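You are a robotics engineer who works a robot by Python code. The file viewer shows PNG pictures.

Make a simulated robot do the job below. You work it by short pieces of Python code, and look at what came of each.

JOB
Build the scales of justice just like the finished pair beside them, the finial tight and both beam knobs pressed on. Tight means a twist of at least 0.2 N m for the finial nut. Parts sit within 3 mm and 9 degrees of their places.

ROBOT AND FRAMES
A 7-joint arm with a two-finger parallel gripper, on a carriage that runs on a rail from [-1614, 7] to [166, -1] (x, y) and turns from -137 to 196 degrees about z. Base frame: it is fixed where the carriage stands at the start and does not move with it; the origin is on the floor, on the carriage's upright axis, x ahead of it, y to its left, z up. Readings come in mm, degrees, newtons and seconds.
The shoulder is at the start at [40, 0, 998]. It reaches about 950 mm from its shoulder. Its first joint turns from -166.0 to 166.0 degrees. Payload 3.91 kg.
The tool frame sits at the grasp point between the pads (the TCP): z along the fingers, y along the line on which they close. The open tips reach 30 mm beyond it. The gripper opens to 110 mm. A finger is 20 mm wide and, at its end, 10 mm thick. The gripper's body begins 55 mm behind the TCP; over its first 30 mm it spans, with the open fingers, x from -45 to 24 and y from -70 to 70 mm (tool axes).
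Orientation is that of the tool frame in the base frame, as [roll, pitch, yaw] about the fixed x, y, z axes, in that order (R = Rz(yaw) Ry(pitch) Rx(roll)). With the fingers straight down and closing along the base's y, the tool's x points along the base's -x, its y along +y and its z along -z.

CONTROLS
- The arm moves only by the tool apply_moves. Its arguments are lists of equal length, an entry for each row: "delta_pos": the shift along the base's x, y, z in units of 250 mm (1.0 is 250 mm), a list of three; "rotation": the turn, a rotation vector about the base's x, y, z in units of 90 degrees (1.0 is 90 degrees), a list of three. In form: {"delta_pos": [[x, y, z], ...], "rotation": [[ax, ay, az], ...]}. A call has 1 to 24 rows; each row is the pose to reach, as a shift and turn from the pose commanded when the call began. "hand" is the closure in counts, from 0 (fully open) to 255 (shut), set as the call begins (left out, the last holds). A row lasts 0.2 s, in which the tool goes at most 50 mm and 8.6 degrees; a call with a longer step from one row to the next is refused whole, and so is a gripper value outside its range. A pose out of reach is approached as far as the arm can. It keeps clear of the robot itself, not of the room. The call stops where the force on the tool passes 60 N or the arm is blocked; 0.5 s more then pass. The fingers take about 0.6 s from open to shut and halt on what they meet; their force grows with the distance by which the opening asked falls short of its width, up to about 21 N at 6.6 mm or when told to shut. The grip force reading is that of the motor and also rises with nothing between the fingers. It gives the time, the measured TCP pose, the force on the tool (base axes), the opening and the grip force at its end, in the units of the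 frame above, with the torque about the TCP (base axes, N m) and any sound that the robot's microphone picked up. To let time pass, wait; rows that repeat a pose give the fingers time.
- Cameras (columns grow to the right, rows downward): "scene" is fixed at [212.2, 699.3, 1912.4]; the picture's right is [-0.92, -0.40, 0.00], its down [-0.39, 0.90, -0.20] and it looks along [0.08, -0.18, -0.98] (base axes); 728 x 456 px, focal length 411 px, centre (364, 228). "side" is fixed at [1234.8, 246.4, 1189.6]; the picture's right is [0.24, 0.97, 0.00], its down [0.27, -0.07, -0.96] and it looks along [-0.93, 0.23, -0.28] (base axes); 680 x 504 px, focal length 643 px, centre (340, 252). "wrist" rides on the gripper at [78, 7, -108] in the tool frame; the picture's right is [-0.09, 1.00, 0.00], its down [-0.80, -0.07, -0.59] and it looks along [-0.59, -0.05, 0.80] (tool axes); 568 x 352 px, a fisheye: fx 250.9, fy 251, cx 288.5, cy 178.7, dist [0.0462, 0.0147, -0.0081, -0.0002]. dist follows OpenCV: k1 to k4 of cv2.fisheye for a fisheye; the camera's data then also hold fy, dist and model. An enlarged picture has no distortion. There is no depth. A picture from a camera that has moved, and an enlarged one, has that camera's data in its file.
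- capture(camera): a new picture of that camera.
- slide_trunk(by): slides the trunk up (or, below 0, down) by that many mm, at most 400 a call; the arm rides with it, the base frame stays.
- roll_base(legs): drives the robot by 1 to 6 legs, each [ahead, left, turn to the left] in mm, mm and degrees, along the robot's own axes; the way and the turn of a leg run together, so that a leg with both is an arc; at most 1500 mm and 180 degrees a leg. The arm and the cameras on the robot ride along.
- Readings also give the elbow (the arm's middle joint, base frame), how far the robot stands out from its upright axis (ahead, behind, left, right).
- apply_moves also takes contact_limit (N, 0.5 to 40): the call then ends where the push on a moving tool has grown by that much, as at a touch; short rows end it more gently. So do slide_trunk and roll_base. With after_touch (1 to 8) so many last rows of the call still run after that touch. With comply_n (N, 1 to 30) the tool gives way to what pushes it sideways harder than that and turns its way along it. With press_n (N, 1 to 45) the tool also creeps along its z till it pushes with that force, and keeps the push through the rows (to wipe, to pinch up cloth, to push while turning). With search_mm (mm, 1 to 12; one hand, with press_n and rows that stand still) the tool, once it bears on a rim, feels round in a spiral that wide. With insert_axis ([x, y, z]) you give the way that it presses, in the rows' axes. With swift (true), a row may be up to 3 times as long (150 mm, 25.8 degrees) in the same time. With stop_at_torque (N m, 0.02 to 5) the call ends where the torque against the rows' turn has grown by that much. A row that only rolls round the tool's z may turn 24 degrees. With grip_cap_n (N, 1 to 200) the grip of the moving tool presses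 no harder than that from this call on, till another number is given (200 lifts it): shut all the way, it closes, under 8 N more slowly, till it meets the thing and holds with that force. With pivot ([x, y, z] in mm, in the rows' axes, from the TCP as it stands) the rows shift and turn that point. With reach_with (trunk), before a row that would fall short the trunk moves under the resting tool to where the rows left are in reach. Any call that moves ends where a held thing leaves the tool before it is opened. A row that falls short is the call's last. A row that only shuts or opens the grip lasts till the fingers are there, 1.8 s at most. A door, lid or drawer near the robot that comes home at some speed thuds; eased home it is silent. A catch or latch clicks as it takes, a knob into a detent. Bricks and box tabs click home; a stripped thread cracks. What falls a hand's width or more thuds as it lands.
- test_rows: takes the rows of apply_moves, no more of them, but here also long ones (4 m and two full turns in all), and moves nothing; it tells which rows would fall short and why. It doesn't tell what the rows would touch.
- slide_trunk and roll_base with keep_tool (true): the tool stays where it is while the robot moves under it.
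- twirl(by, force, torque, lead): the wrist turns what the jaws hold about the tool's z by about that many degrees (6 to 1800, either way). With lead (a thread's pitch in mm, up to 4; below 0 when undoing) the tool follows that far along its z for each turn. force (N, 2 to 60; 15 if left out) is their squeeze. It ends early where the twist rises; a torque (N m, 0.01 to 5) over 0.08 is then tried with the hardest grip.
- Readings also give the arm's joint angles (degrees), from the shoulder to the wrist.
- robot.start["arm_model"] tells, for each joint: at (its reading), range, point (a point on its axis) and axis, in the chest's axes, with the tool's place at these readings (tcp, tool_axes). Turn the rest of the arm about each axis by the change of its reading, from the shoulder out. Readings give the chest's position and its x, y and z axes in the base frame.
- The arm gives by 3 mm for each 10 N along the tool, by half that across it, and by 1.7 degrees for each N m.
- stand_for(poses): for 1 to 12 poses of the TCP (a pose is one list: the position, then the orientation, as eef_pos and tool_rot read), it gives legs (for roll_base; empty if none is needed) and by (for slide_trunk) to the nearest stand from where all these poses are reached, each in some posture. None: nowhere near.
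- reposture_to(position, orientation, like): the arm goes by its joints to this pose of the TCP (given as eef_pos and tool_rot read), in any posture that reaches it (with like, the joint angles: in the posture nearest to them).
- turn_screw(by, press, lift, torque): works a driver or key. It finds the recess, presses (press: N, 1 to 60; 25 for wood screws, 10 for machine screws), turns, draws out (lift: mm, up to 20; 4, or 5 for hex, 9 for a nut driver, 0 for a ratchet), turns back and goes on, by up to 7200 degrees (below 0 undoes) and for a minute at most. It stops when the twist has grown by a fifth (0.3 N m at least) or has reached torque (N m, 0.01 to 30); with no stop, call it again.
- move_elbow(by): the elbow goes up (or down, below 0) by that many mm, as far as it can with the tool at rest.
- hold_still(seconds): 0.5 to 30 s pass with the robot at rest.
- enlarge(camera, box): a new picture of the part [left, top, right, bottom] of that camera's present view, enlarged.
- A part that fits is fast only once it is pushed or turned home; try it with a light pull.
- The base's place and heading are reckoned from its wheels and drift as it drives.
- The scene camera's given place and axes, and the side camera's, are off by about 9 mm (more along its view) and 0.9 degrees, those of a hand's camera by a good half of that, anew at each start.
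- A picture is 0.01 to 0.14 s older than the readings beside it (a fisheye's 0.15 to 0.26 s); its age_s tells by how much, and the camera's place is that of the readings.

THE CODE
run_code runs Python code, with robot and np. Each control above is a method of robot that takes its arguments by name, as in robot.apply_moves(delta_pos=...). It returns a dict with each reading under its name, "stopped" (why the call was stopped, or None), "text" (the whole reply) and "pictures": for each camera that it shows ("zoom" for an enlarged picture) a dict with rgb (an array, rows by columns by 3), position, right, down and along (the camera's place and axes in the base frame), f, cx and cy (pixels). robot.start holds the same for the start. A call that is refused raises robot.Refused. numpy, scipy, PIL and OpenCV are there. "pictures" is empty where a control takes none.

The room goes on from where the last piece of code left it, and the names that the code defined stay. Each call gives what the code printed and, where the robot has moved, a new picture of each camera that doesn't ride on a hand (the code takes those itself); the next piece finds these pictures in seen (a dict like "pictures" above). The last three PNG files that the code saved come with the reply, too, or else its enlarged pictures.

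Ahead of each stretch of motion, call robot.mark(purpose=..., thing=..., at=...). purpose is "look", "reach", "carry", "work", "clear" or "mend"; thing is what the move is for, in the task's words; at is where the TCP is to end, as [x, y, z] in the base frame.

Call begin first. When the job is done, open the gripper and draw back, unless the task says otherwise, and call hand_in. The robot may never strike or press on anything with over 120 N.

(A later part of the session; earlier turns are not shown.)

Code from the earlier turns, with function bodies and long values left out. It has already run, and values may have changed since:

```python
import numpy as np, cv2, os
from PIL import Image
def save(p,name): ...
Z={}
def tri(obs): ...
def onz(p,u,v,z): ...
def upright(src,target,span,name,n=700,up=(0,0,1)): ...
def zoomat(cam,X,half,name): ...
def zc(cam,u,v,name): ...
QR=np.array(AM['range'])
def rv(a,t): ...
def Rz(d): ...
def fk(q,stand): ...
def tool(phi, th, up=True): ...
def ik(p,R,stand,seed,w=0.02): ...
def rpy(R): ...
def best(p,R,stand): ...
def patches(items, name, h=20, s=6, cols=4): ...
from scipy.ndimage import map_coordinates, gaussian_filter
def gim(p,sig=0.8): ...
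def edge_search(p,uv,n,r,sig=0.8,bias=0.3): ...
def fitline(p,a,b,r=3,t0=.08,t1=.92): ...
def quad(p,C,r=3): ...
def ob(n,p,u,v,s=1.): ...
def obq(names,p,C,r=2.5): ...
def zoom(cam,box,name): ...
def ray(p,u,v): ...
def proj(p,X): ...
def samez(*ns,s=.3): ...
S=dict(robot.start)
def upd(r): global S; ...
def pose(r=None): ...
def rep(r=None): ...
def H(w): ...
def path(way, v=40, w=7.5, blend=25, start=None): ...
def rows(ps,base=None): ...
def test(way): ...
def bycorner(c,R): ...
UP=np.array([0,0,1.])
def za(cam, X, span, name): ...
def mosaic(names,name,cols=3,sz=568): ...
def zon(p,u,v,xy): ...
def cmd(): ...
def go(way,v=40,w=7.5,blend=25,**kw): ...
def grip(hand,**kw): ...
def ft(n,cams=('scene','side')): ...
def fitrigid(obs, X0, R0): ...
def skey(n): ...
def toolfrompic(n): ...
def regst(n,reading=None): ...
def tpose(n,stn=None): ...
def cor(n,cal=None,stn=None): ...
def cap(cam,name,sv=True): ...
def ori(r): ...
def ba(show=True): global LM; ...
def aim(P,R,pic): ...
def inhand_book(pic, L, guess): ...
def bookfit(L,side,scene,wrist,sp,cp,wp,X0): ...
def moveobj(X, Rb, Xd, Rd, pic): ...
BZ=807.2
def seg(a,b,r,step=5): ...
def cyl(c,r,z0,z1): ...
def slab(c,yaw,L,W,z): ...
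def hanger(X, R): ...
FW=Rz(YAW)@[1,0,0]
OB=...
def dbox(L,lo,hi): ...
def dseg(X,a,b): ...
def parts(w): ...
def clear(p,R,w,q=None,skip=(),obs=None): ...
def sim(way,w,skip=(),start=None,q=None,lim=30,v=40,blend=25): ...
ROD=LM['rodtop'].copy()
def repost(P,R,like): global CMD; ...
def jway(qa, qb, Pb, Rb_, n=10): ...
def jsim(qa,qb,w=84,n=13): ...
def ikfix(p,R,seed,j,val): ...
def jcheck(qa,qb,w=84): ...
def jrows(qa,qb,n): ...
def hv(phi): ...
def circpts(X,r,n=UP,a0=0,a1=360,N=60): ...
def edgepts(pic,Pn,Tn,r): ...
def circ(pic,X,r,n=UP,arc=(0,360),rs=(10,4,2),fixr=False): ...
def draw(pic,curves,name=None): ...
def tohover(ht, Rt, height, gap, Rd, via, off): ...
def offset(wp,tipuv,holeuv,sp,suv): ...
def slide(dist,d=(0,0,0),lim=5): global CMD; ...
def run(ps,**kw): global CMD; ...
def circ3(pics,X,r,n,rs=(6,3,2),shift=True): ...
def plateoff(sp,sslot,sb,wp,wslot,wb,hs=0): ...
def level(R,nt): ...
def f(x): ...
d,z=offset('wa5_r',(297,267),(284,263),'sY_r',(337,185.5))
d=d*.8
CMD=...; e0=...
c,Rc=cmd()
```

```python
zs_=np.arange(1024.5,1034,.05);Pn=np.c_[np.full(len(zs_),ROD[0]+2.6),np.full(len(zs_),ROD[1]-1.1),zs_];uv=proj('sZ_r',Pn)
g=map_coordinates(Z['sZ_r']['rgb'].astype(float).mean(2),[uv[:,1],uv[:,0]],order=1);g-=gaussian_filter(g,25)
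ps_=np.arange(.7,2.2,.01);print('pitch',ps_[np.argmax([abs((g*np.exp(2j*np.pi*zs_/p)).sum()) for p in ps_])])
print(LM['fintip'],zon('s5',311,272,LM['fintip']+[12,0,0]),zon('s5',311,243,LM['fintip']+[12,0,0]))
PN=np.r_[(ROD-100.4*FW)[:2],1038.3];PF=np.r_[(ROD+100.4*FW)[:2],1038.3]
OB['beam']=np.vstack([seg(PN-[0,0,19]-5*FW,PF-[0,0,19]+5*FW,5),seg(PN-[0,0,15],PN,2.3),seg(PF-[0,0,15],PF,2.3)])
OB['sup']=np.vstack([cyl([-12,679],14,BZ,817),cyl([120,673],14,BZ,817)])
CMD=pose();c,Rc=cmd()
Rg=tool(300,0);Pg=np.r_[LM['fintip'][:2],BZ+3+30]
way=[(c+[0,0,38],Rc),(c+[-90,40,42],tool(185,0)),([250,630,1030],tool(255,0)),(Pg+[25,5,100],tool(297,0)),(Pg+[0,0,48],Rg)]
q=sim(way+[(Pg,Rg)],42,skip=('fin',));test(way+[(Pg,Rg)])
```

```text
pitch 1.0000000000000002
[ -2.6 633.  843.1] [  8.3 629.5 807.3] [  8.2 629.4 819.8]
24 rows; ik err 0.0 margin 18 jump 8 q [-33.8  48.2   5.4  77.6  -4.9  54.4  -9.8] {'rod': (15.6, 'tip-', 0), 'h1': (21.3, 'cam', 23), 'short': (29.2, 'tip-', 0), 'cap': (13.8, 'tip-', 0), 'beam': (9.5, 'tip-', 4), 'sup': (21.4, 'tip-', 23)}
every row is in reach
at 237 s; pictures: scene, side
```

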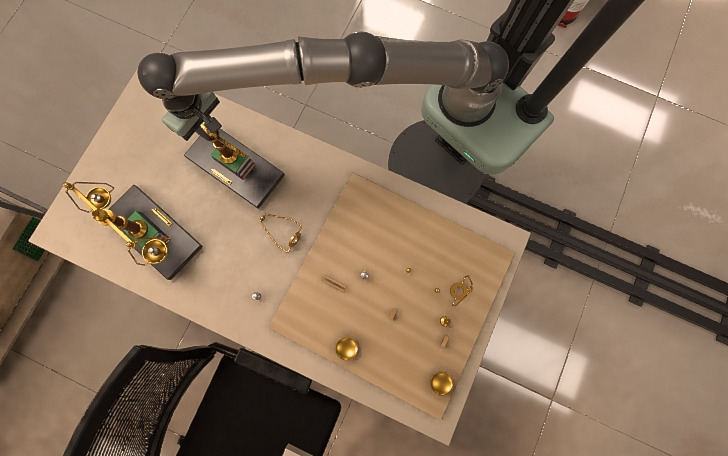

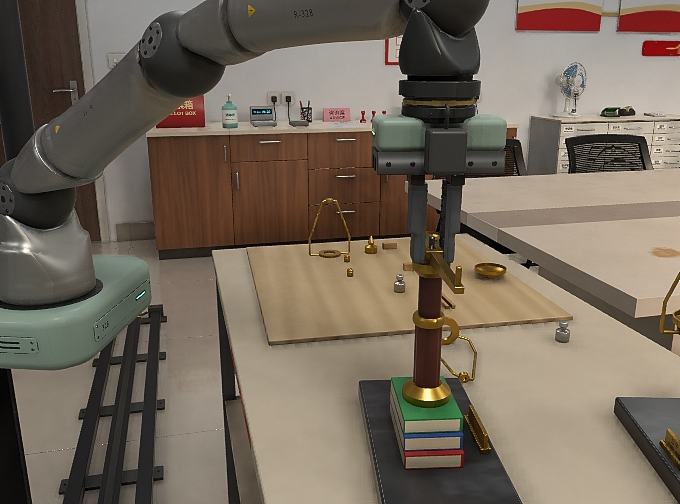

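```python
way=[(c+[0,0,36],Rc),(c+[-75,50,52],tool(183,0)),([250,630,1050],tool(255,0)),(Pg+[25,8,105],tool(297,0)),(Pg+[0,0,48],Rg)]
q=sim(way+[(Pg,Rg)],42,skip=('fin',))
robot.mark(purpose='clear',thing='beam',at=way[0][0].tolist())
grip(H(28))
robot.mark(purpose='reach',thing='finial nut',at=Pg.tolist())
go(way,v=44,hand=H(42))
cap('wrist','wb1');za('wrist',LM['fintip']-[0,0,22],60,'wb1_f')
```

```text
24 rows; ik err 0.0 margin 17 jump 8 q [-34.3  48.2   4.6  77.6  -4.3  54.3 -10.3] {'rod': (14.3, 'tip-', 1), 'h1': (21.3, 'cam', 23), 'short': (29.5, 'tip-', 0), 'cap': (14.1, 'tip-', 0), 'beam': (16.2, 'tip-', 0), 'sup': (21.4, 'tip-', 23)}
t 237.2 pos [ 699.1  473.8 1042. ] rot [-180.    -0.6  169.6] F [1.2 0.4 0.5] T [0.01, 0.01, 0.01] w 27.7 ff 0.1 q [ 21.8  53.2 -25.2  37.3  20.4  92.5  43.7] stop None
    mean force: [0.27, 0.26, -0.02] | joints allow a turn about the tool's z of: [130.0, -230.0]
   err [-0.1  0.   0.1] [0. 0. 0.]
t 242.0 pos [ -4.7 633.5 886. ] rot [179.8  -0.2 -60. ] F [-0.1  0.6 -0.8] T [-0.01, -0.02, -0.01] w 41.8 ff 0.1 q [-34.5  45.1   4.4  75.4  -3.4  59.8 -10.8] stop None
    joints allow a turn about the tool's z of: [210.0, -190.0]
   err [-2.1  0.5 -2.2] [-0.3  0.1 -0. ]
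at 242 s; pictures: scene, side, wb1.png, wb1_f.png
```

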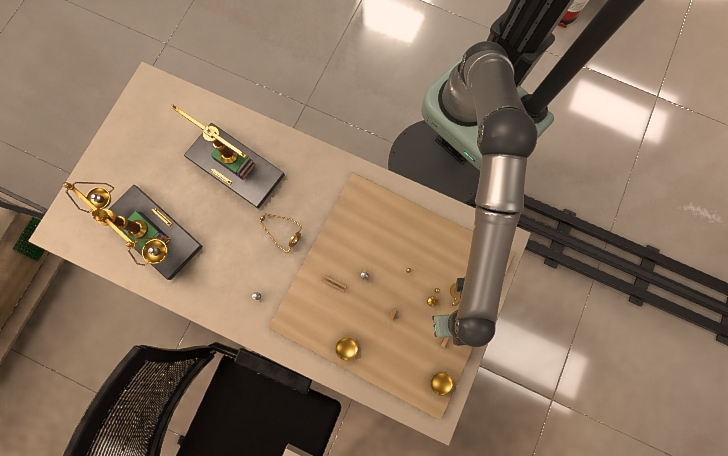

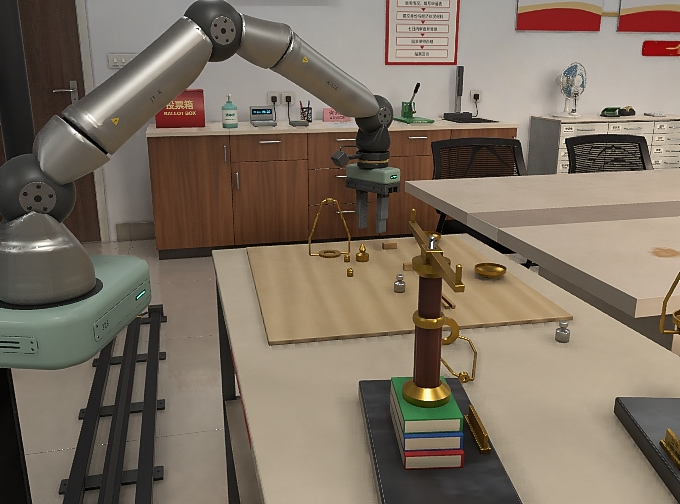

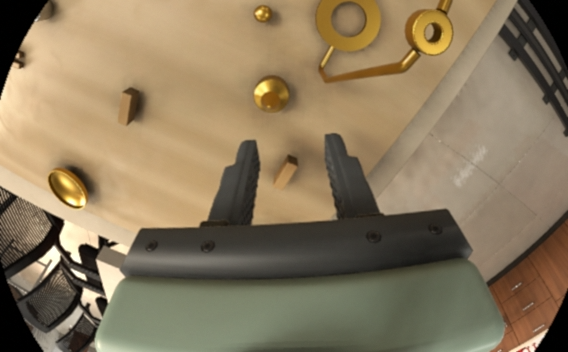

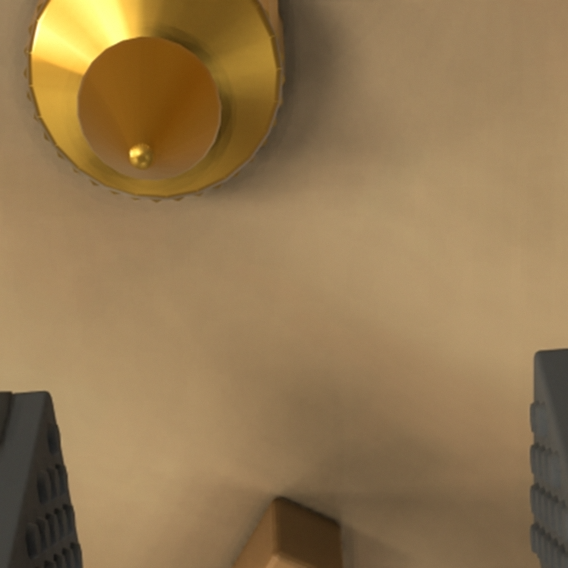

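```python
print(S['text'])
cap('scene','sc_now');d_=np.abs(Z['sc_now']['rgb'].astype(int)-Z['scene']['rgb']).max(2);Image.fromarray(np.clip(d_*3,0,255).astype(np.uint8)).save('diff.png')
Xf=onz('wb1',271,94,820);print(Xf)
za('wrist',Xf,60,'wb1_f');za('side',Xf,120,'sb1_f');za('scene',Xf,200,'cb1_f');za('wrist',LM['eye1'],50,'wb1_e');za('wrist',LM['ring1'],110,'wb1_r');mosaic(['wb1_f','wb1_e','wb1_r'],'mo1',3);save(Z['sb1_f'],'sb1_f.png');save(Z['cb1_f'],'cb1_f.png')
```

```text
t: 242.0
eef_pos: [-4.7, 633.5, 886.0]
tool_rot: [179.8, -0.2, -60.0]
contact_force: [-0.1, 0.6, -0.8]
wrist_torque: [-0.01, -0.02, -0.01]
width: 41.8
finger_force: 0.1
joint angles: [-34.5, 45.1, 4.4, 75.4, -3.4, 59.8, -10.8]
elbow: [103.5, 319.9, 1239.8]
joints allow a turn about the tool's z of: [210.0, -190.0]
trunk travel left (down, up): [-443.0, 147.0]
robot x, y, heading: [166.5, -3.3, 69.7]
stands out: [596.0, 788.0, 1911.0, 238.0]
chest position: [164.9, -0.9, 999.8]
chest axes: [[0.3444, 0.9388, 0.0002], [-0.9388, 0.3444, 0.0001], [0.0, -0.0003, 1.0]]
[ 20.2 615.6 820. ]
at 242 s; pictures: mo1.png, sb1_f.png, cb1_f.png
```

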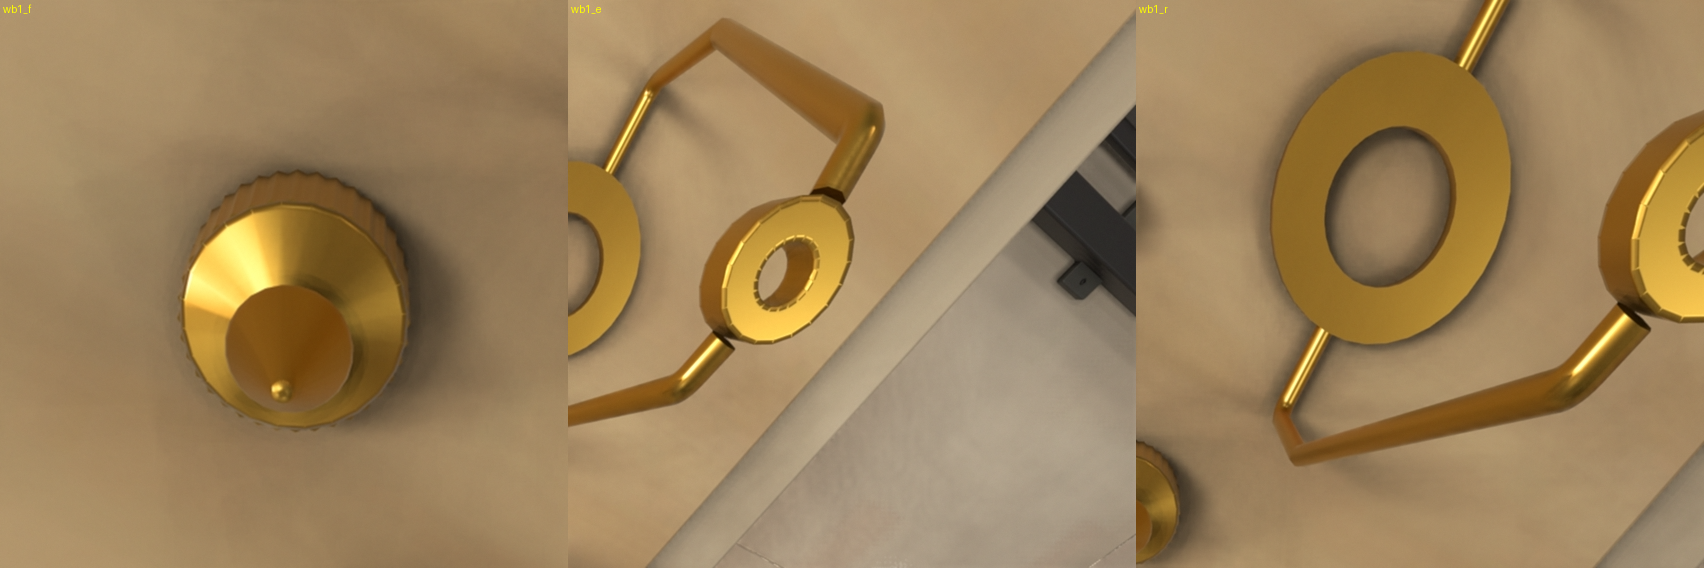

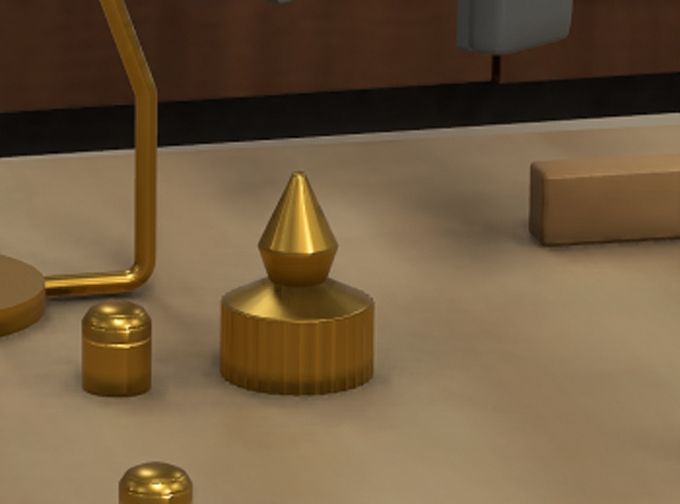

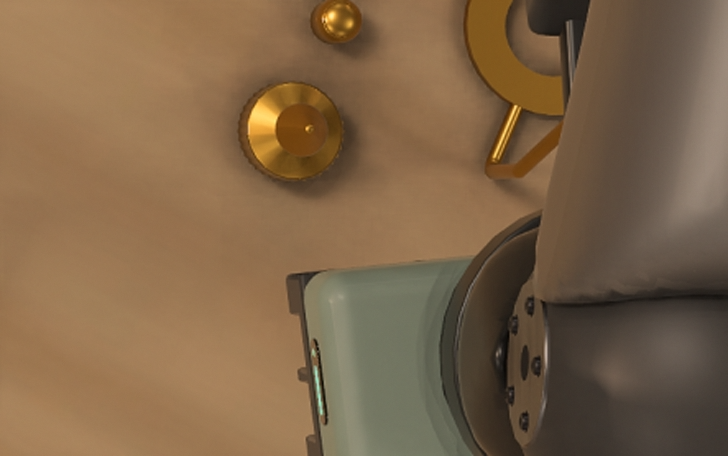

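```python
print(tri([('sb1_f',297.5,174),('cb1_f',309.5,128.5)]),onz('wb1_f',281,391,843),Z['wb1_f']['age_s'],Z['cb1_f']['age_s'])
upd(robot.hold_still(seconds=.5));rep()
cap('wrist','wb2');za('scene',Xf,200,'cb1_f');za('side',Xf,120,'sb1_f');save(Z['wb2'],'wb2.png')
```

```text
(array([ 46.8, 599.7, 842.7]), [np.float64(0.027106802447782664), np.float64(0.02710680244749481)]) [ 19.4 617.1 843. ] 0.185 0.043
t 242.5 pos [ -4.5 634.  885.8] rot [179.7  -0.2 -60.1] F [ 0.6 -0.1 -0.6] T [0.01, 0.0, -0.02] w 41.8 ff 0.1 q [-34.5  45.1   4.4  75.4  -3.4  59.8 -10.9] stop None
    mean force: [0.05, -0.2, -0.06]
at 243 s; pictures: scene, side, cb1_f.png, sb1_f.png, wb2.png
```

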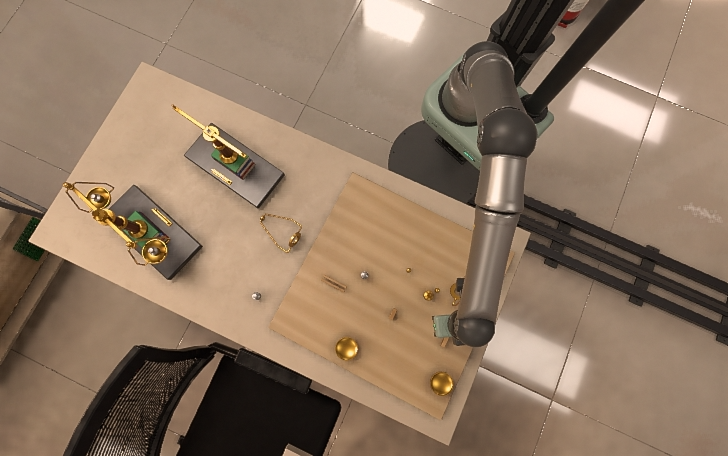

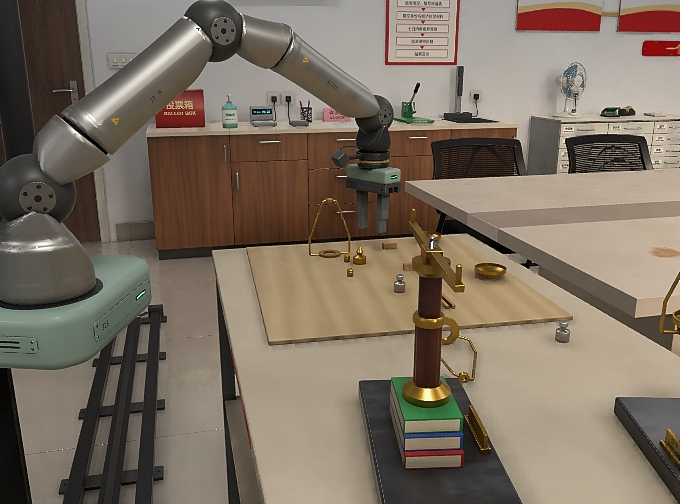

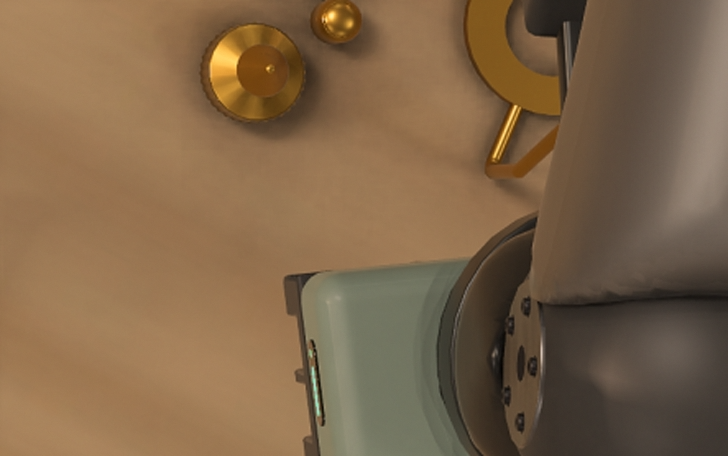

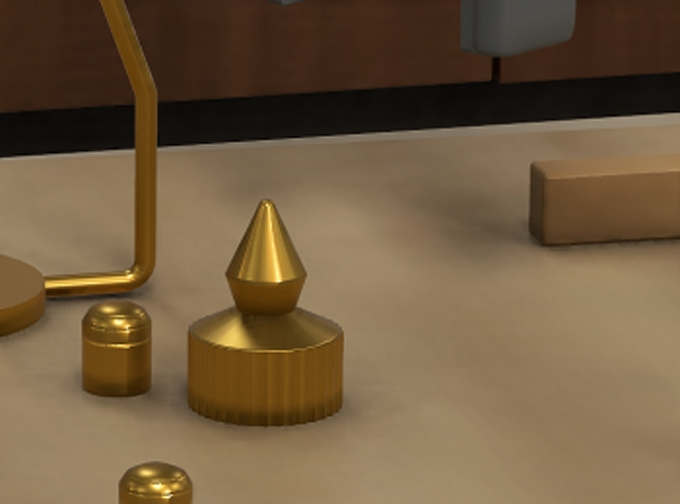

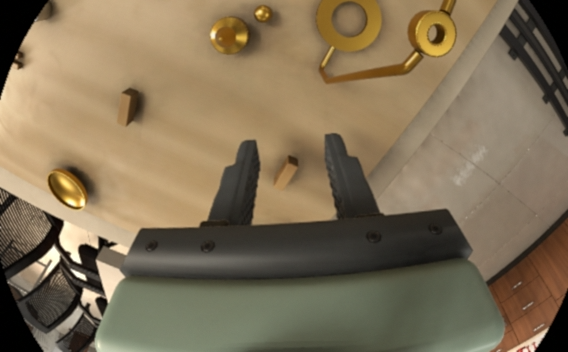

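```python
X,e=tri([('sb1_f',265.5,202),('cb1_f',270,69)]);print(X,e)
za('wrist',X-[0,0,22],60,'wb2_f');print(proj('wb2_f',X),circ('wb2_f',np.r_[X[:2],819.8],12.3,rs=(10,4,2)))
Pg=np.r_[X[:2],BZ+3+30];c,Rc=cmd()
for psi in(215,230,245):
    Rg=tool(psi,0);way=[(c+[20,-8,22],tool(285,0)),(Pg+[0,0,66],Rg),(Pg+[0,0,46],Rg)]
    q=sim(way+[(Pg,Rg)],40,skip=('fin',),blend=10,lim=40)
```

```text
[ 62.1 589.7 842.6] [np.float64(0.13532313651186303), np.float64(0.13532313651189137)]
[[269.2 329. ]] (array([ 63. , 588.6, 819.8]), np.float64(12.685228901341137), np.float64(0.440863662356381))
15 rows; ik err 0.0 margin 54 jump 6 q [-42.1  41.3 -14.2  92.6  12.7  47.7  57.6] {'k2': (12.5, 'tip-', 13), 'h1': (15.0, 'cam', 14)}
13 rows; ik err 0.0 margin 54 jump 6 q [-39.9  41.  -11.   92.6   9.8  47.4  44.7] {'k2': (18.2, 'tip-', 11), 'h1': (15.0, 'cam', 12)}
11 rows; ik err 0.0 margin 54 jump 6 q [-37.7  40.8  -7.9  92.6   7.   47.1  31.8] {'k2': (18.5, 'tip+', 9), 'h1': (18.6, 'cam', 10)}
at 243 s; pictures: wb2_f.png
```

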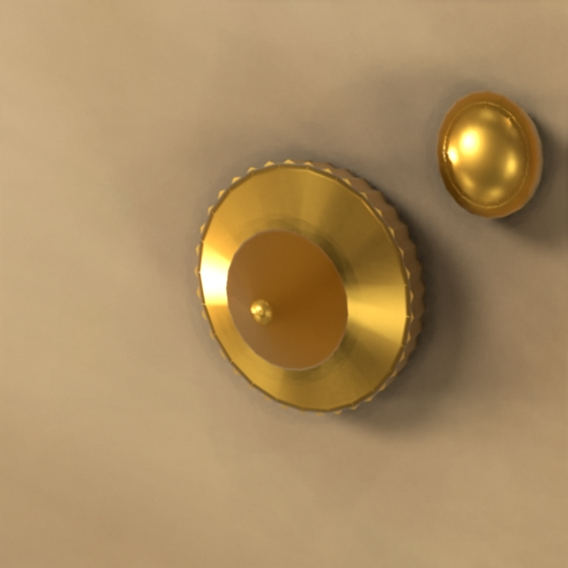

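```python
import inspect
print(pose()); print(cmd()); print(OB.keys())
sc=cap('scene','sc_now'); wr=cap('wrist','wr_now')
```

```text
(array([ -4.5, 634. , 885.8]), array([[ 0.5, -0.9, -0. ],
       [-0.9, -0.5, -0. ],
       [ 0. ,  0. , -1. ]]))
(array([ -2.6, 633. , 888.2]), array([[ 0.5, -0.9,  0. ],
       [-0.9, -0.5,  0. ],
       [-0. ,  0. , -1. ]]))
dict_keys(['rod', 'base', 'books', 'fin', 'k1', 'k2', 'w1', 'w2', 'pan1', 'pan2', 'h1', 'h2', 'model', 'foot', 'long', 'bead', 'short', 'plate', 'cap', 'beam', 'sup'])
at 243 s; pictures: sc_now.png, wr_now.png
```

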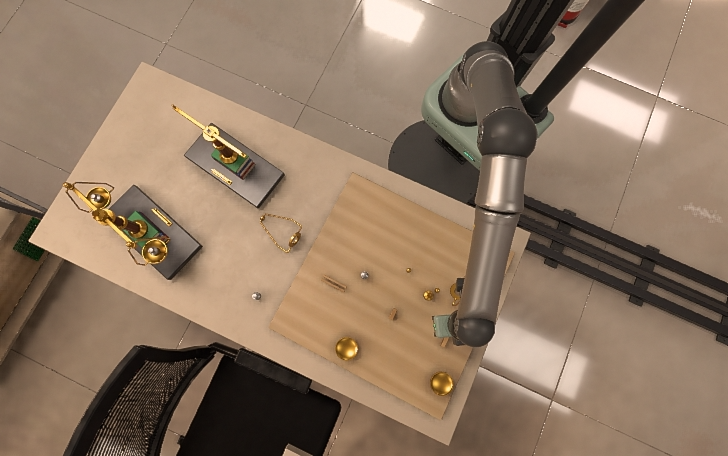

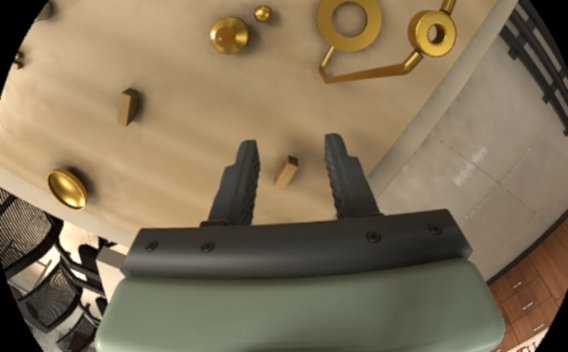

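```python
np.set_printoptions(precision=2,suppress=True)
z=za('wrist',[62.3,589.3,822],90,'fin_a')
print(circ('fin_a',[62.3,589.3,819.8],12.5))
z=za('side',[62.3,589.3,825],160,'fin_s')
OB.pop('fin',None)
Rg=tool(245,0);Pg=np.array([62.3,589.3,BZ+3+30]);c=cmd()[0]
way=[(c+[20,-8,22],tool(285,0)),(Pg+[0,0,66],Rg),(Pg+[0,0,46],Rg)]
sim(way,40);sim(way+[(Pg,Rg)],40)
print(S['text'])
```

```text
(array([ 63.26, 588.45, 819.8 ]), np.float64(12.489254437903343), np.float64(0.2503061082815673))
10 rows; ik err 0.0 margin 55 jump 6 q [-38.06  36.77  -8.43  91.33   6.37  52.36  32.24] {'h1': (28.4, 'tip+', 4)}
11 rows; ik err 0.0 margin 54 jump 6 q [-37.69  40.73  -7.89  92.66   7.03  47.09  31.74] {'k2': (18.1, 'tip+', 10), 'h1': (18.9, 'cam', 10)}
t: 242.5
eef_pos: [-4.5, 634.0, 885.8]
tool_rot: [179.7, -0.2, -60.1]
contact_force: [0.6, -0.1, -0.6]
mean force: [0.05, -0.2, -0.06]
wrist_torque: [0.01, 0.0, -0.02]
width: 41.8
finger_force: 0.1
joint angles: [-34.5, 45.1, 4.4, 75.4, -3.4, 59.8, -10.9]
elbow: [103.5, 319.9, 1239.8]
trunk travel left (down, up): [-443.0, 147.0]
robot x, y, heading: [166.4, -3.3, 69.7]
stands out: [596.0, 788.0, 1911.0, 238.0]
chest position: [164.8, -0.7, 999.8]
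chest axes: [[0.3444, 0.9388, 0.0], [-0.9388, 0.3444, 0.0], [0.0, 0.0, 1.0]]
at 243 s; pictures: fin_a.png, fin_s.png
```

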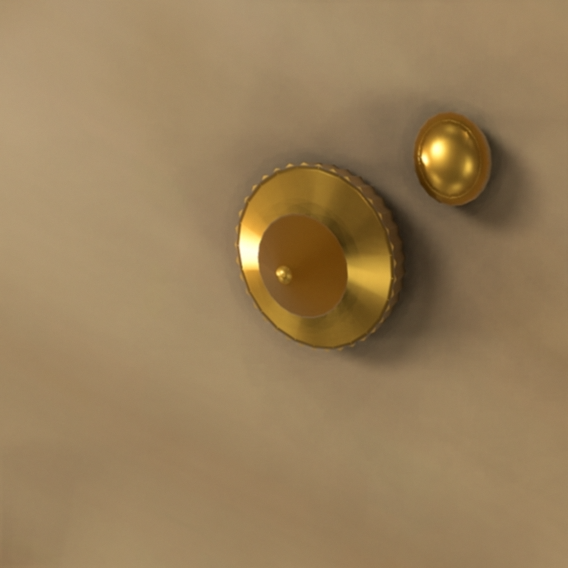

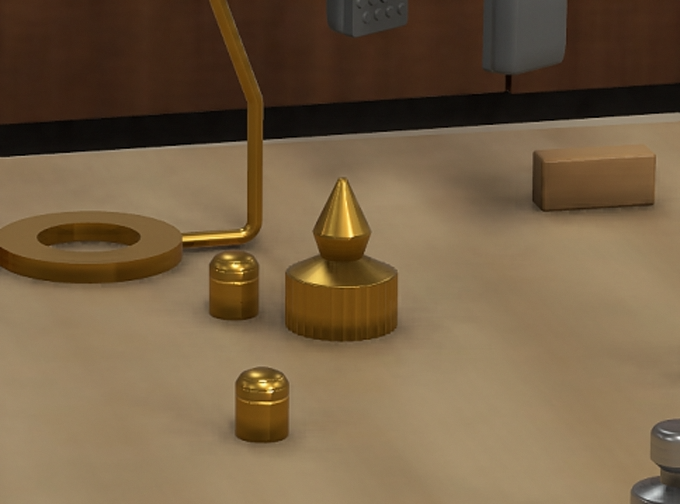

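```python
Pg=np.array([62.8,588.9,BZ+3+30])
robot.mark(purpose='reach',thing='finial nut',at=Pg.tolist())
way=[(c+[20,-8,22],tool(285,0)),(Pg+[0,0,66],Rg),(Pg+[0,0,46],Rg)]
go(way,hand=H(40))
z=za('wrist',[62.8,588.9,825],90,'fin_b')
X,r,e=circ('fin_b',[62.8,588.9,819.8],12.5);print(X,r,e)
print(tpose('fin_b')[0],cmd()[0])
w=cap('wrist','fin_bw')
```

```text
t 244.9 pos [ 63.4 588.8 884.9] rot [ 180.    -0.1 -115.4] F [ 0.7 -0.2 -0.8] T [0.01, 0.02, 0.02] w 39.8 ff 0.1 q [-37.6  37.   -7.9  91.1   6.1  52.5  32.6] stop None
    joints allow a turn about the tool's z of: [180.0, -250.0]
   err [ 0.6 -0.1 -1.3] [-0.09  0.04 -0.4 ]
[ 62.27 587.75 819.8 ] 12.41505707360674 0.3628472176800074
[ 63.14 589.17 885.39] [ 62.8 588.9 886.2]
at 245 s; pictures: scene, side, fin_b.png, fin_bw.png
```

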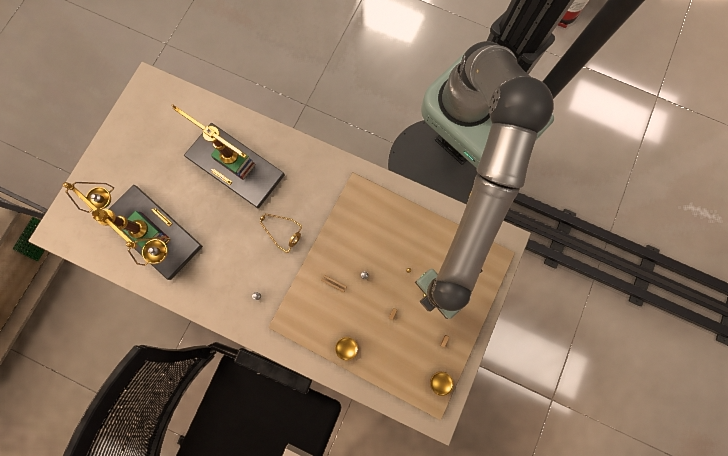

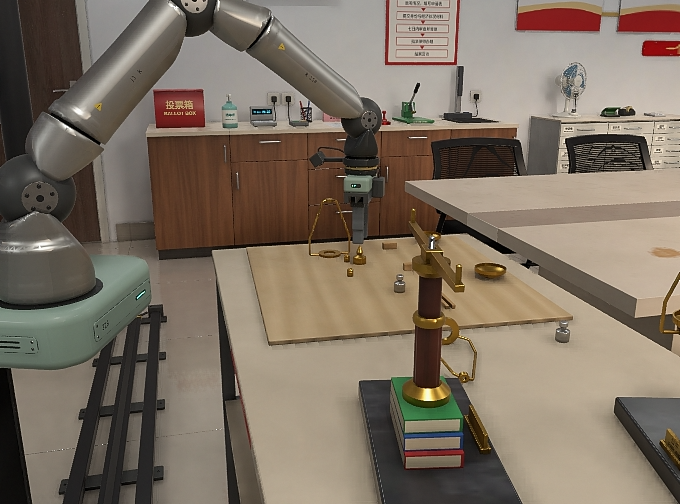

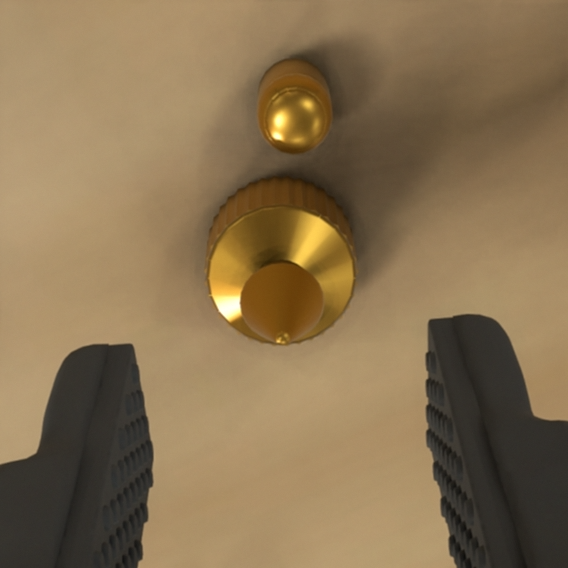

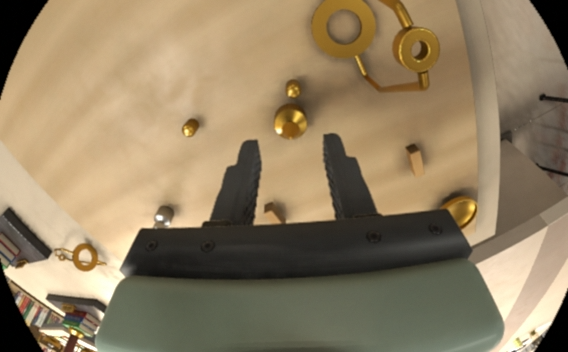

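```python
P,R=aim([62.35,587.9,BZ+3+30],Rg,'fin_b');print(P)
go([(P+[0,0,15],R),(P,R)],v=25)
z=za('wrist',[62.35,587.9,822],70,'fin_c')
X,r,e=circ('fin_c',[62.35,587.9,819.8],12.5);t,Rt=tpose('fin_c');print(X,r,e,'in tool',(X-t)@Rt)
z=za('side',[62.3,588,825],120,'fin_s2')
```

```text
[ 62.01 587.63 841.01]
t 246.1 pos [ 61.4 589.7 839.1] rot [-179.9   -0.1 -114.7] F [ 0.  -0.1 -0.6] T [-0.01, 0.01, -0.01] w 39.8 ff 0.1 q [-37.1  40.9  -7.2  92.3   6.5  47.3  31.8] stop None
    joints allow a turn about the tool's z of: [180.0, -250.0]
   err [-0.61  2.07 -1.91] [-0.22  0.05 -0.04]
[ 62.61 589.11 819.8 ] 12.868822426778978 0.5449440631213147 in tool [-0.24 -1.06 20.3 ]
at 246 s; pictures: scene, side, fin_c.png, fin_s2.png
```

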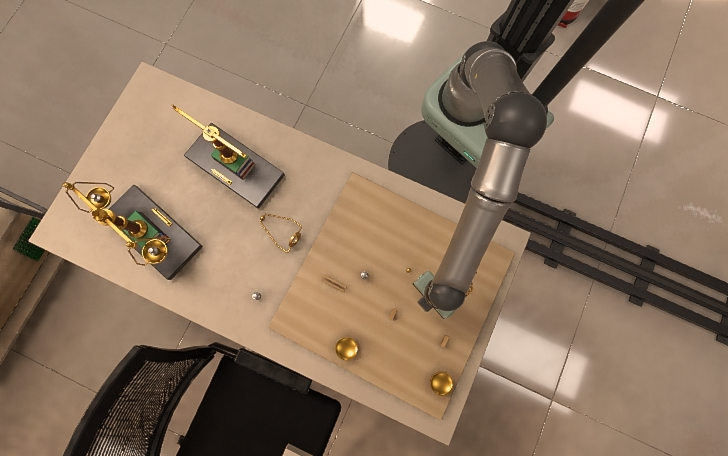

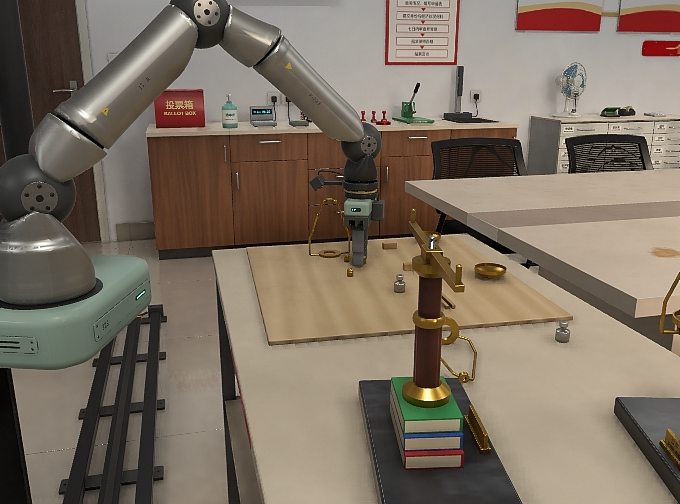

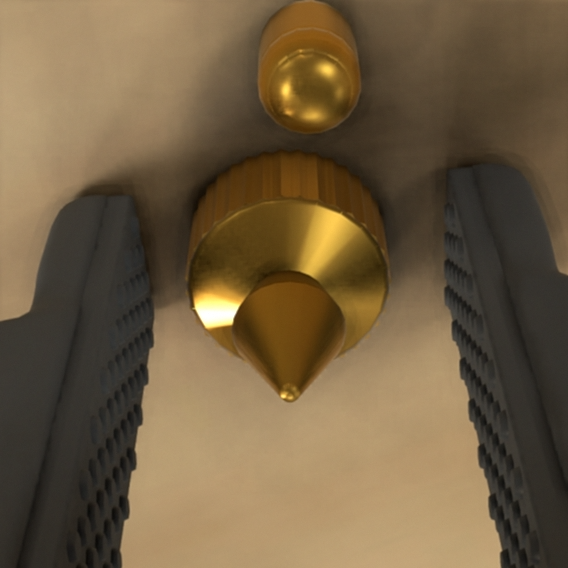

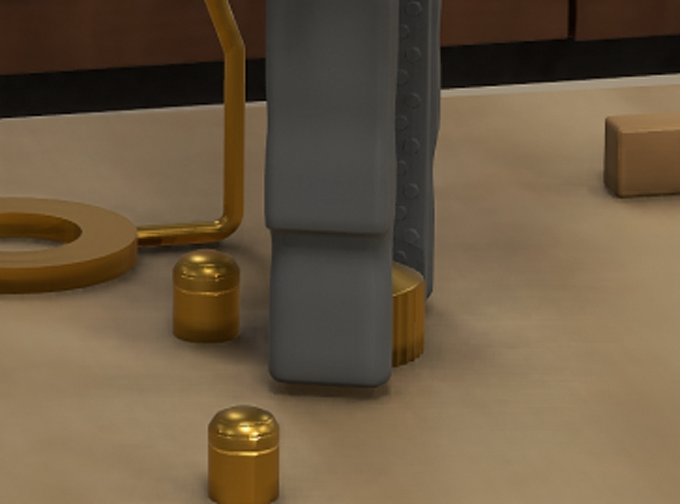

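```python
grip(255)
z=za('wrist',[62.35,588.9,822],60,'fin_d')
X,r,e=circ('fin_d',[62.35,588.9,819.8],12.5,fixr=True);t,Rt=tpose('fin_d');print(X,r,e,'in tool',(X-t)@Rt)
print(S['text'][:300])
```

```text
t 246.6 pos [ 61.3 589.7 839. ] rot [-179.9   -0.1 -114.7] F [ 0.1 -0.6  0.3] T [-0.01, 0.0, -0.03] w 25.0 ff 21.3 q [-37.1  40.9  -7.1  92.3   6.5  47.3  31.8] stop None
    mean force: [-0.44, 0.0, 0.04] | joints allow a turn about the tool's z of: [180.0, -250.0]
   err [-0.71  2.07 -2.01] [-0.22  0.05 -0.04]
[ 61.52 588.82 819.8 ] 12.5 0.524672959683925 in tool [ 0.47 -0.3  20.19]
t: 246.6
eef_pos: [61.3, 589.7, 839.0]
tool_rot: [-179.9, -0.1, -114.7]
contact_force: [0.1, -0.6, 0.3]
mean force: [-0.44, 0.0, 0.04]
wrist_torque: [-0.01, 0.0, -0.03]
width: 25.0
finger_force: 21.3
joint angles: [-37.1, 40.9, -7.1, 92.3, 6.5, 47.3, 31.8]
elbow: [101.8, 304.0, 1262.6]
joints allow 
at 247 s; pictures: scene, side, fin_d.png
```

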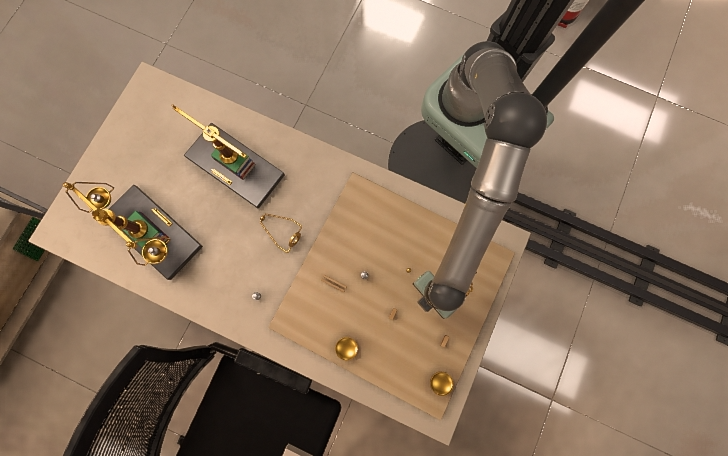

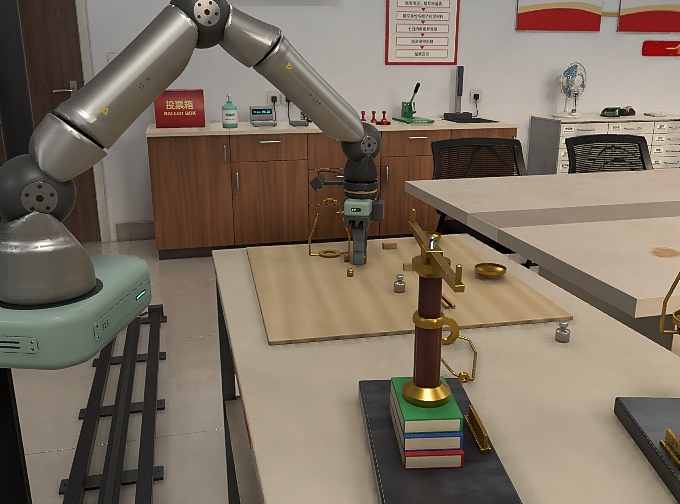

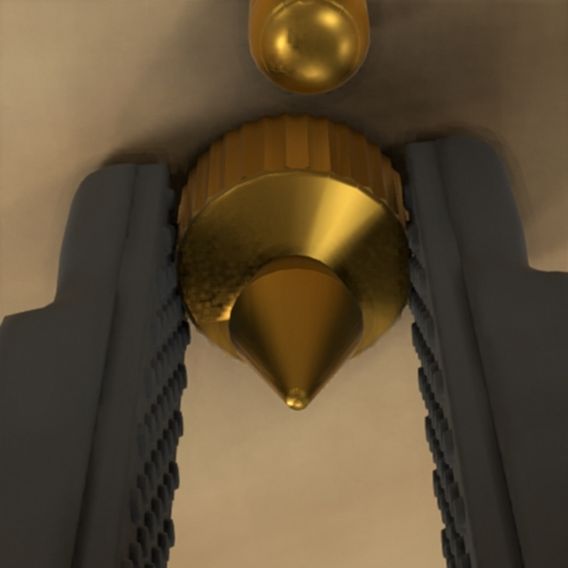

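```python
print(QR)
hb=np.array([0.45,-0.2,t[2]-BZ]);print(hb)
Rd=tool(290,0);c=cmd()[0]
Pp=ROD+[0,0,8]-Rd@hb
way=[(c+[0,0,35],R),(c+[110,-15,130],tool(255,0)),(Pp+[-170,10,10],tool(285,0)),(Pp+[-15,0,12],Rd),(Pp+[0,0,9],Rd),(Pp,Rd)]
q=sim(way,25,lim=45);print(Pp);test(way)
print({k:v for k,v in LM.items()})
```

```text
[[-164.  164.]
 [ -84.  118.]
 [-147.  147.]
 [   2.  147.]
 [-164.  164.]
 [-115.  115.]
 [-172.  172.]]
[ 0.45 -0.2  32.79]
21 rows; ik err 0.1 margin 17 jump 14 q [ 27.06  52.85  -9.88  30.27   7.92  97.21 -72.21] {'rod': (11.3, 'tip-', 20), 'k2': (11.5, 'tip+', 0), 'h1': (24.8, 'body', 0), 'cap': (35.4, 'tip+', 20), 'beam': (16.5, 'tip-', 16)}
[ 697.77  473.9  1076.4 ]
every row is in reach
{'r1': array([432.3 , 348.82, 823.59]), 'r2': array([391.95, 309.76, 823.77]), 'r3': array([319.42, 384.74, 823.5 ]), 'r4': array([359.38, 423.34, 823.59]), 'b1': array([ 18.66, 337.85, 815.84]), 'b2': array([-75.98, 338.85, 815.07]), 'b3': array([-74.69, 393.93, 826.29]), 'b4': array([ 18.97, 392.41, 827.  ]), 'g1': array([130.55, 744.4 , 822.64]), 'g2': array([ 93.53, 702.22, 822.56]), 'g3': array([ 30.34, 757.69, 822.75]), 'g4': array([ 67.06, 800.09, 822.65]), 'rodtop': array([ 698.11,  473.54, 1035.61]), 'rodbase': array([698.  , 473.69, 820.92]), 'red': array([375.79, 366.58, 823.54]), 'foot': array([220.48, 407.52, 823.34]), 'long': array([ 57.21, 452.01, 869.49]), 'blue': array([-27.94, 365.67, 821.14]), 'short': array([355.71, 746.18, 847.08]), 'bead': array([204.75, 706.45, 817.2 ]), 'green': array([ 80.35, 751.17, 822.66]), 'beam': array([ 54.47, 676.26, 829.31]), 'w1': array([238.98, 610.18, 836.92]), 'w2': array([475.89, 778.79, 828.06]), 'eye1': array([ -7.7 , 545.13, 925.  ]), 'ring1': array([ -7.54, 544.79, 812.13]), 'pan1': array([203.75, 800.8 ,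 825.51]), 'pan2': array([-50.93, 779.38, 825.5 ]), 'k1': array([136.13, 549.65, 821.57]), 'k2': array([ 47.49, 567.41, 821.57]), 'boardcorner': array([411.35, 838.67, 804.34]), 'basec1': array([562.05, 444.91, 820.37]), 'basec2': array([584.22, 562.57, 820.34]), 'tablec': array([-131.53,  313.16,  798.46]), 'ftip0': array([ 447.31,  179.61, 1014.72]), 'pinA': array([154.93, 671.22, 843.85]), 'pinB': array([-45.73, 681.34, 843.88]), 'fintip': array([ -2.65, 632.96, 843.11]), 'cap': array([-108.83,  663.31,  817.49]), 'fa': array([354.86, 328.74, 882.2 ]), 'fb': array([346.21, 337.6 , 867.66]), 'fc': array([415.02, 387.17, 882.62]), 'fd': array([406.61, 395.81, 867.89]), 'basec3': array([837.69, 514.76, 820.16]), 'basec4': array([815.64, 397.7 , 820.16]), 'R1': array([ 758.06,  492.  , 1061.32]), 'R2': array([ 747.69,  437.02, 1061.36]), 'RH': array([ 702.08,  474.21, 1062.14]), 'ga': array([-17.91, 322.9 , 859.41]), 'gb': array([-30.45, 325.85, 844.88]), 'gc': array([-17.86, 391.  , 872.92]), 'gd': array([-30.1 , 393.86, 858.48])}
at 247 s; pictures: scene, side
```

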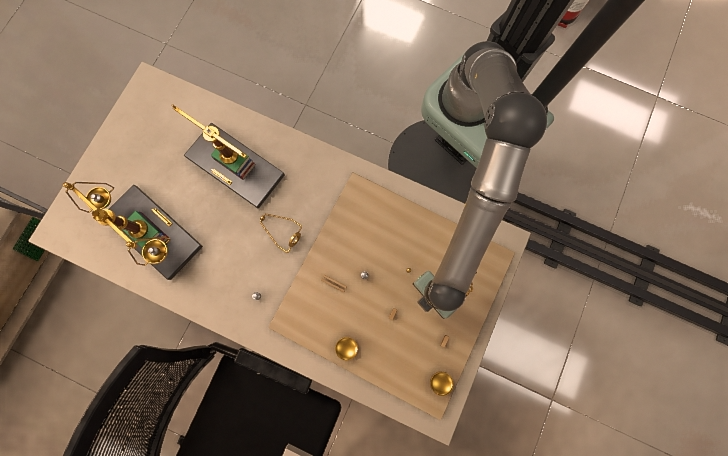

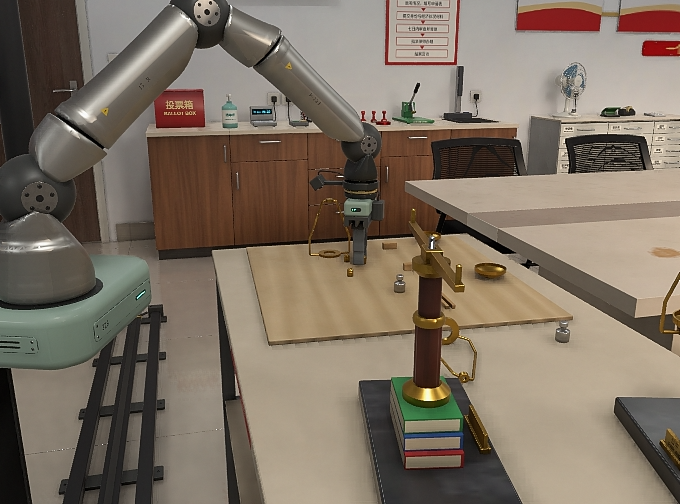

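```python
Rd=tool(300,0);Pp=ROD+[0,0,8]-Rd@hb
way=[(c+[0,0,35],R),(c+[110,-15,130],tool(257,0)),(Pp+[-170,10,10],tool(292,0)),(Pp+[-15,0,12],Rd),(Pp+[0,0,9],Rd),(Pp,Rd)]
robot.mark(purpose='carry',thing='finial nut',at=(Pp-[0,0,8]).tolist())
go(way)
w=cap('wrist','fin_ew')
z=za('wrist',ROD+[0,0,0],80,'fin_e')
z=za('side',ROD+[0,0,5],90,'fin_s3')
print(tpose('fin_e')[0],cmd()[0])
```

```text
t 251.3 pos [ 697.4  472.9 1076.4] rot [-179.7   -0.3  -60.3] F [-0.4 -1.1 -1.8] T [0.01, 0.02, 0.03] w 25.0 ff 20.9 q [ 27.6  52.5  -7.5  30.7   5.8  96.8 -81.5] stop None
    joints allow a turn about the tool's z of: [260.0, -90.0]
   err [-0.31 -0.93 -0.  ] [-0.11 -0.41 -0.3 ]
[ 697.45  473.06 1076.  ] [ 697.71  473.83 1076.4 ]
at 251 s; pictures: scene, side, fin_ew.png, fin_e.png, fin_s3.png
```

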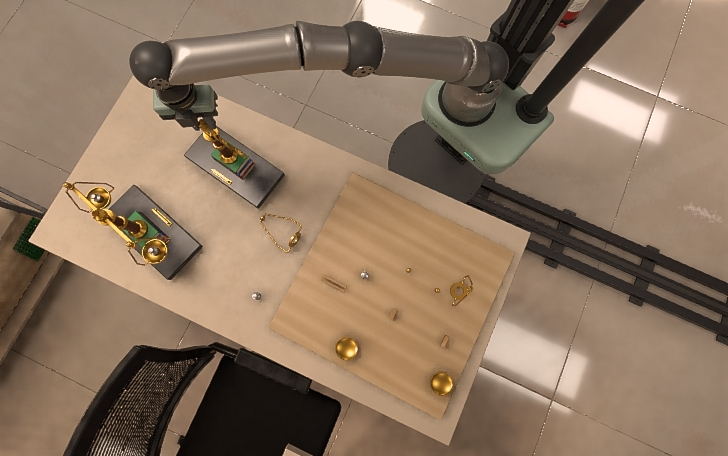

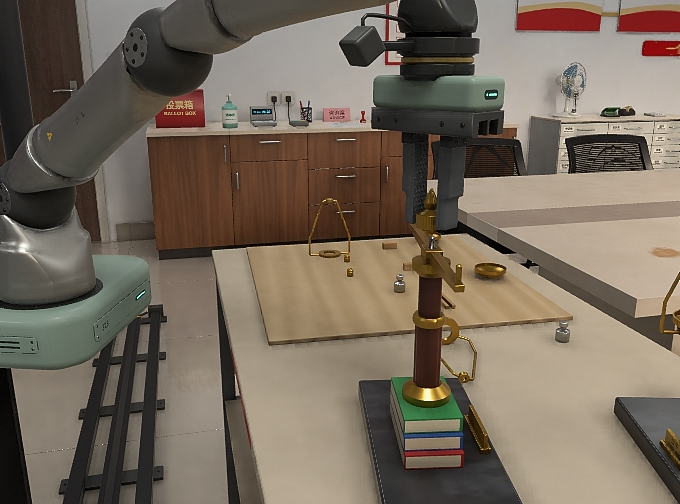

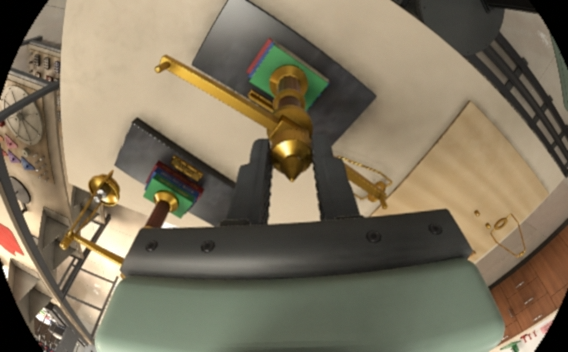

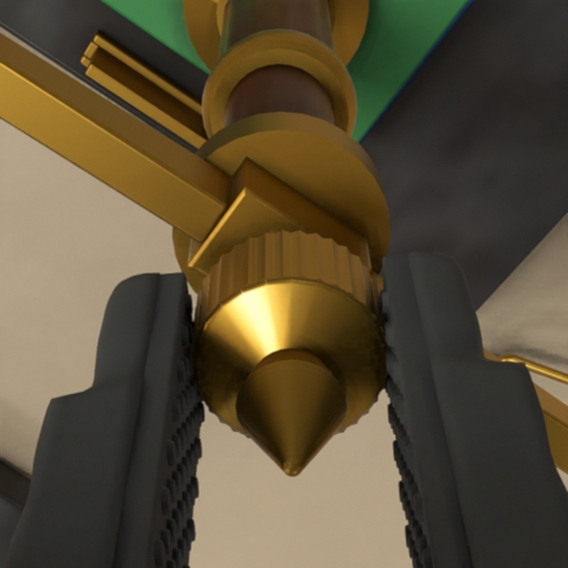

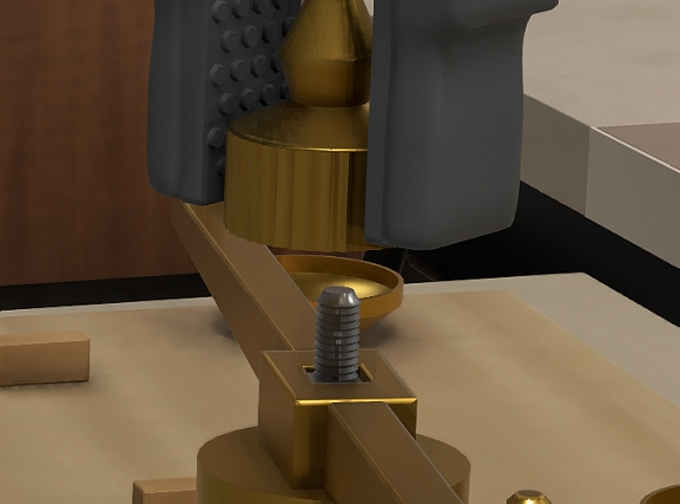

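```python
t,Rt=tpose('fin_e');B=t+Rt@hb;print('bottom centre by kinematics',B)
print('rod tip px',proj('fin_s3',ROD[None]),'bottom px',proj('fin_s3',B[None]))
z=za('side',ROD+[0,0,22],70,'fin_s4')
cur=[circpts(B,12.5,UP)[0],circpts(B+[0,0,12.6],12.5,UP)[0],np.array([ROD+[0,0,k] for k in np.arange(-12,45,1.)]),np.array([B+[0,0,k] for k in np.arange(0,37,2.)])]
draw('fin_s4',cur,'d1')
z=za('wrist',PF,50,'pf_a');z=za('wrist',PN,50,'pn_a')
draw('pf_a',[circpts(PF,2.3,UP)[0]],'d2');draw('pn_a',[circpts(PN,2.3,UP)[0]],'d3')
mosaic(['d1','d2','d3'],'m') if False else None
```

```text
bottom centre by kinematics [ 698.05  472.68 1043.21]
rod tip px [[338.39 288.83]] bottom px [[334.4  232.99]]
at 251 s; pictures: pn_a.png, d2.png, d3.png
```

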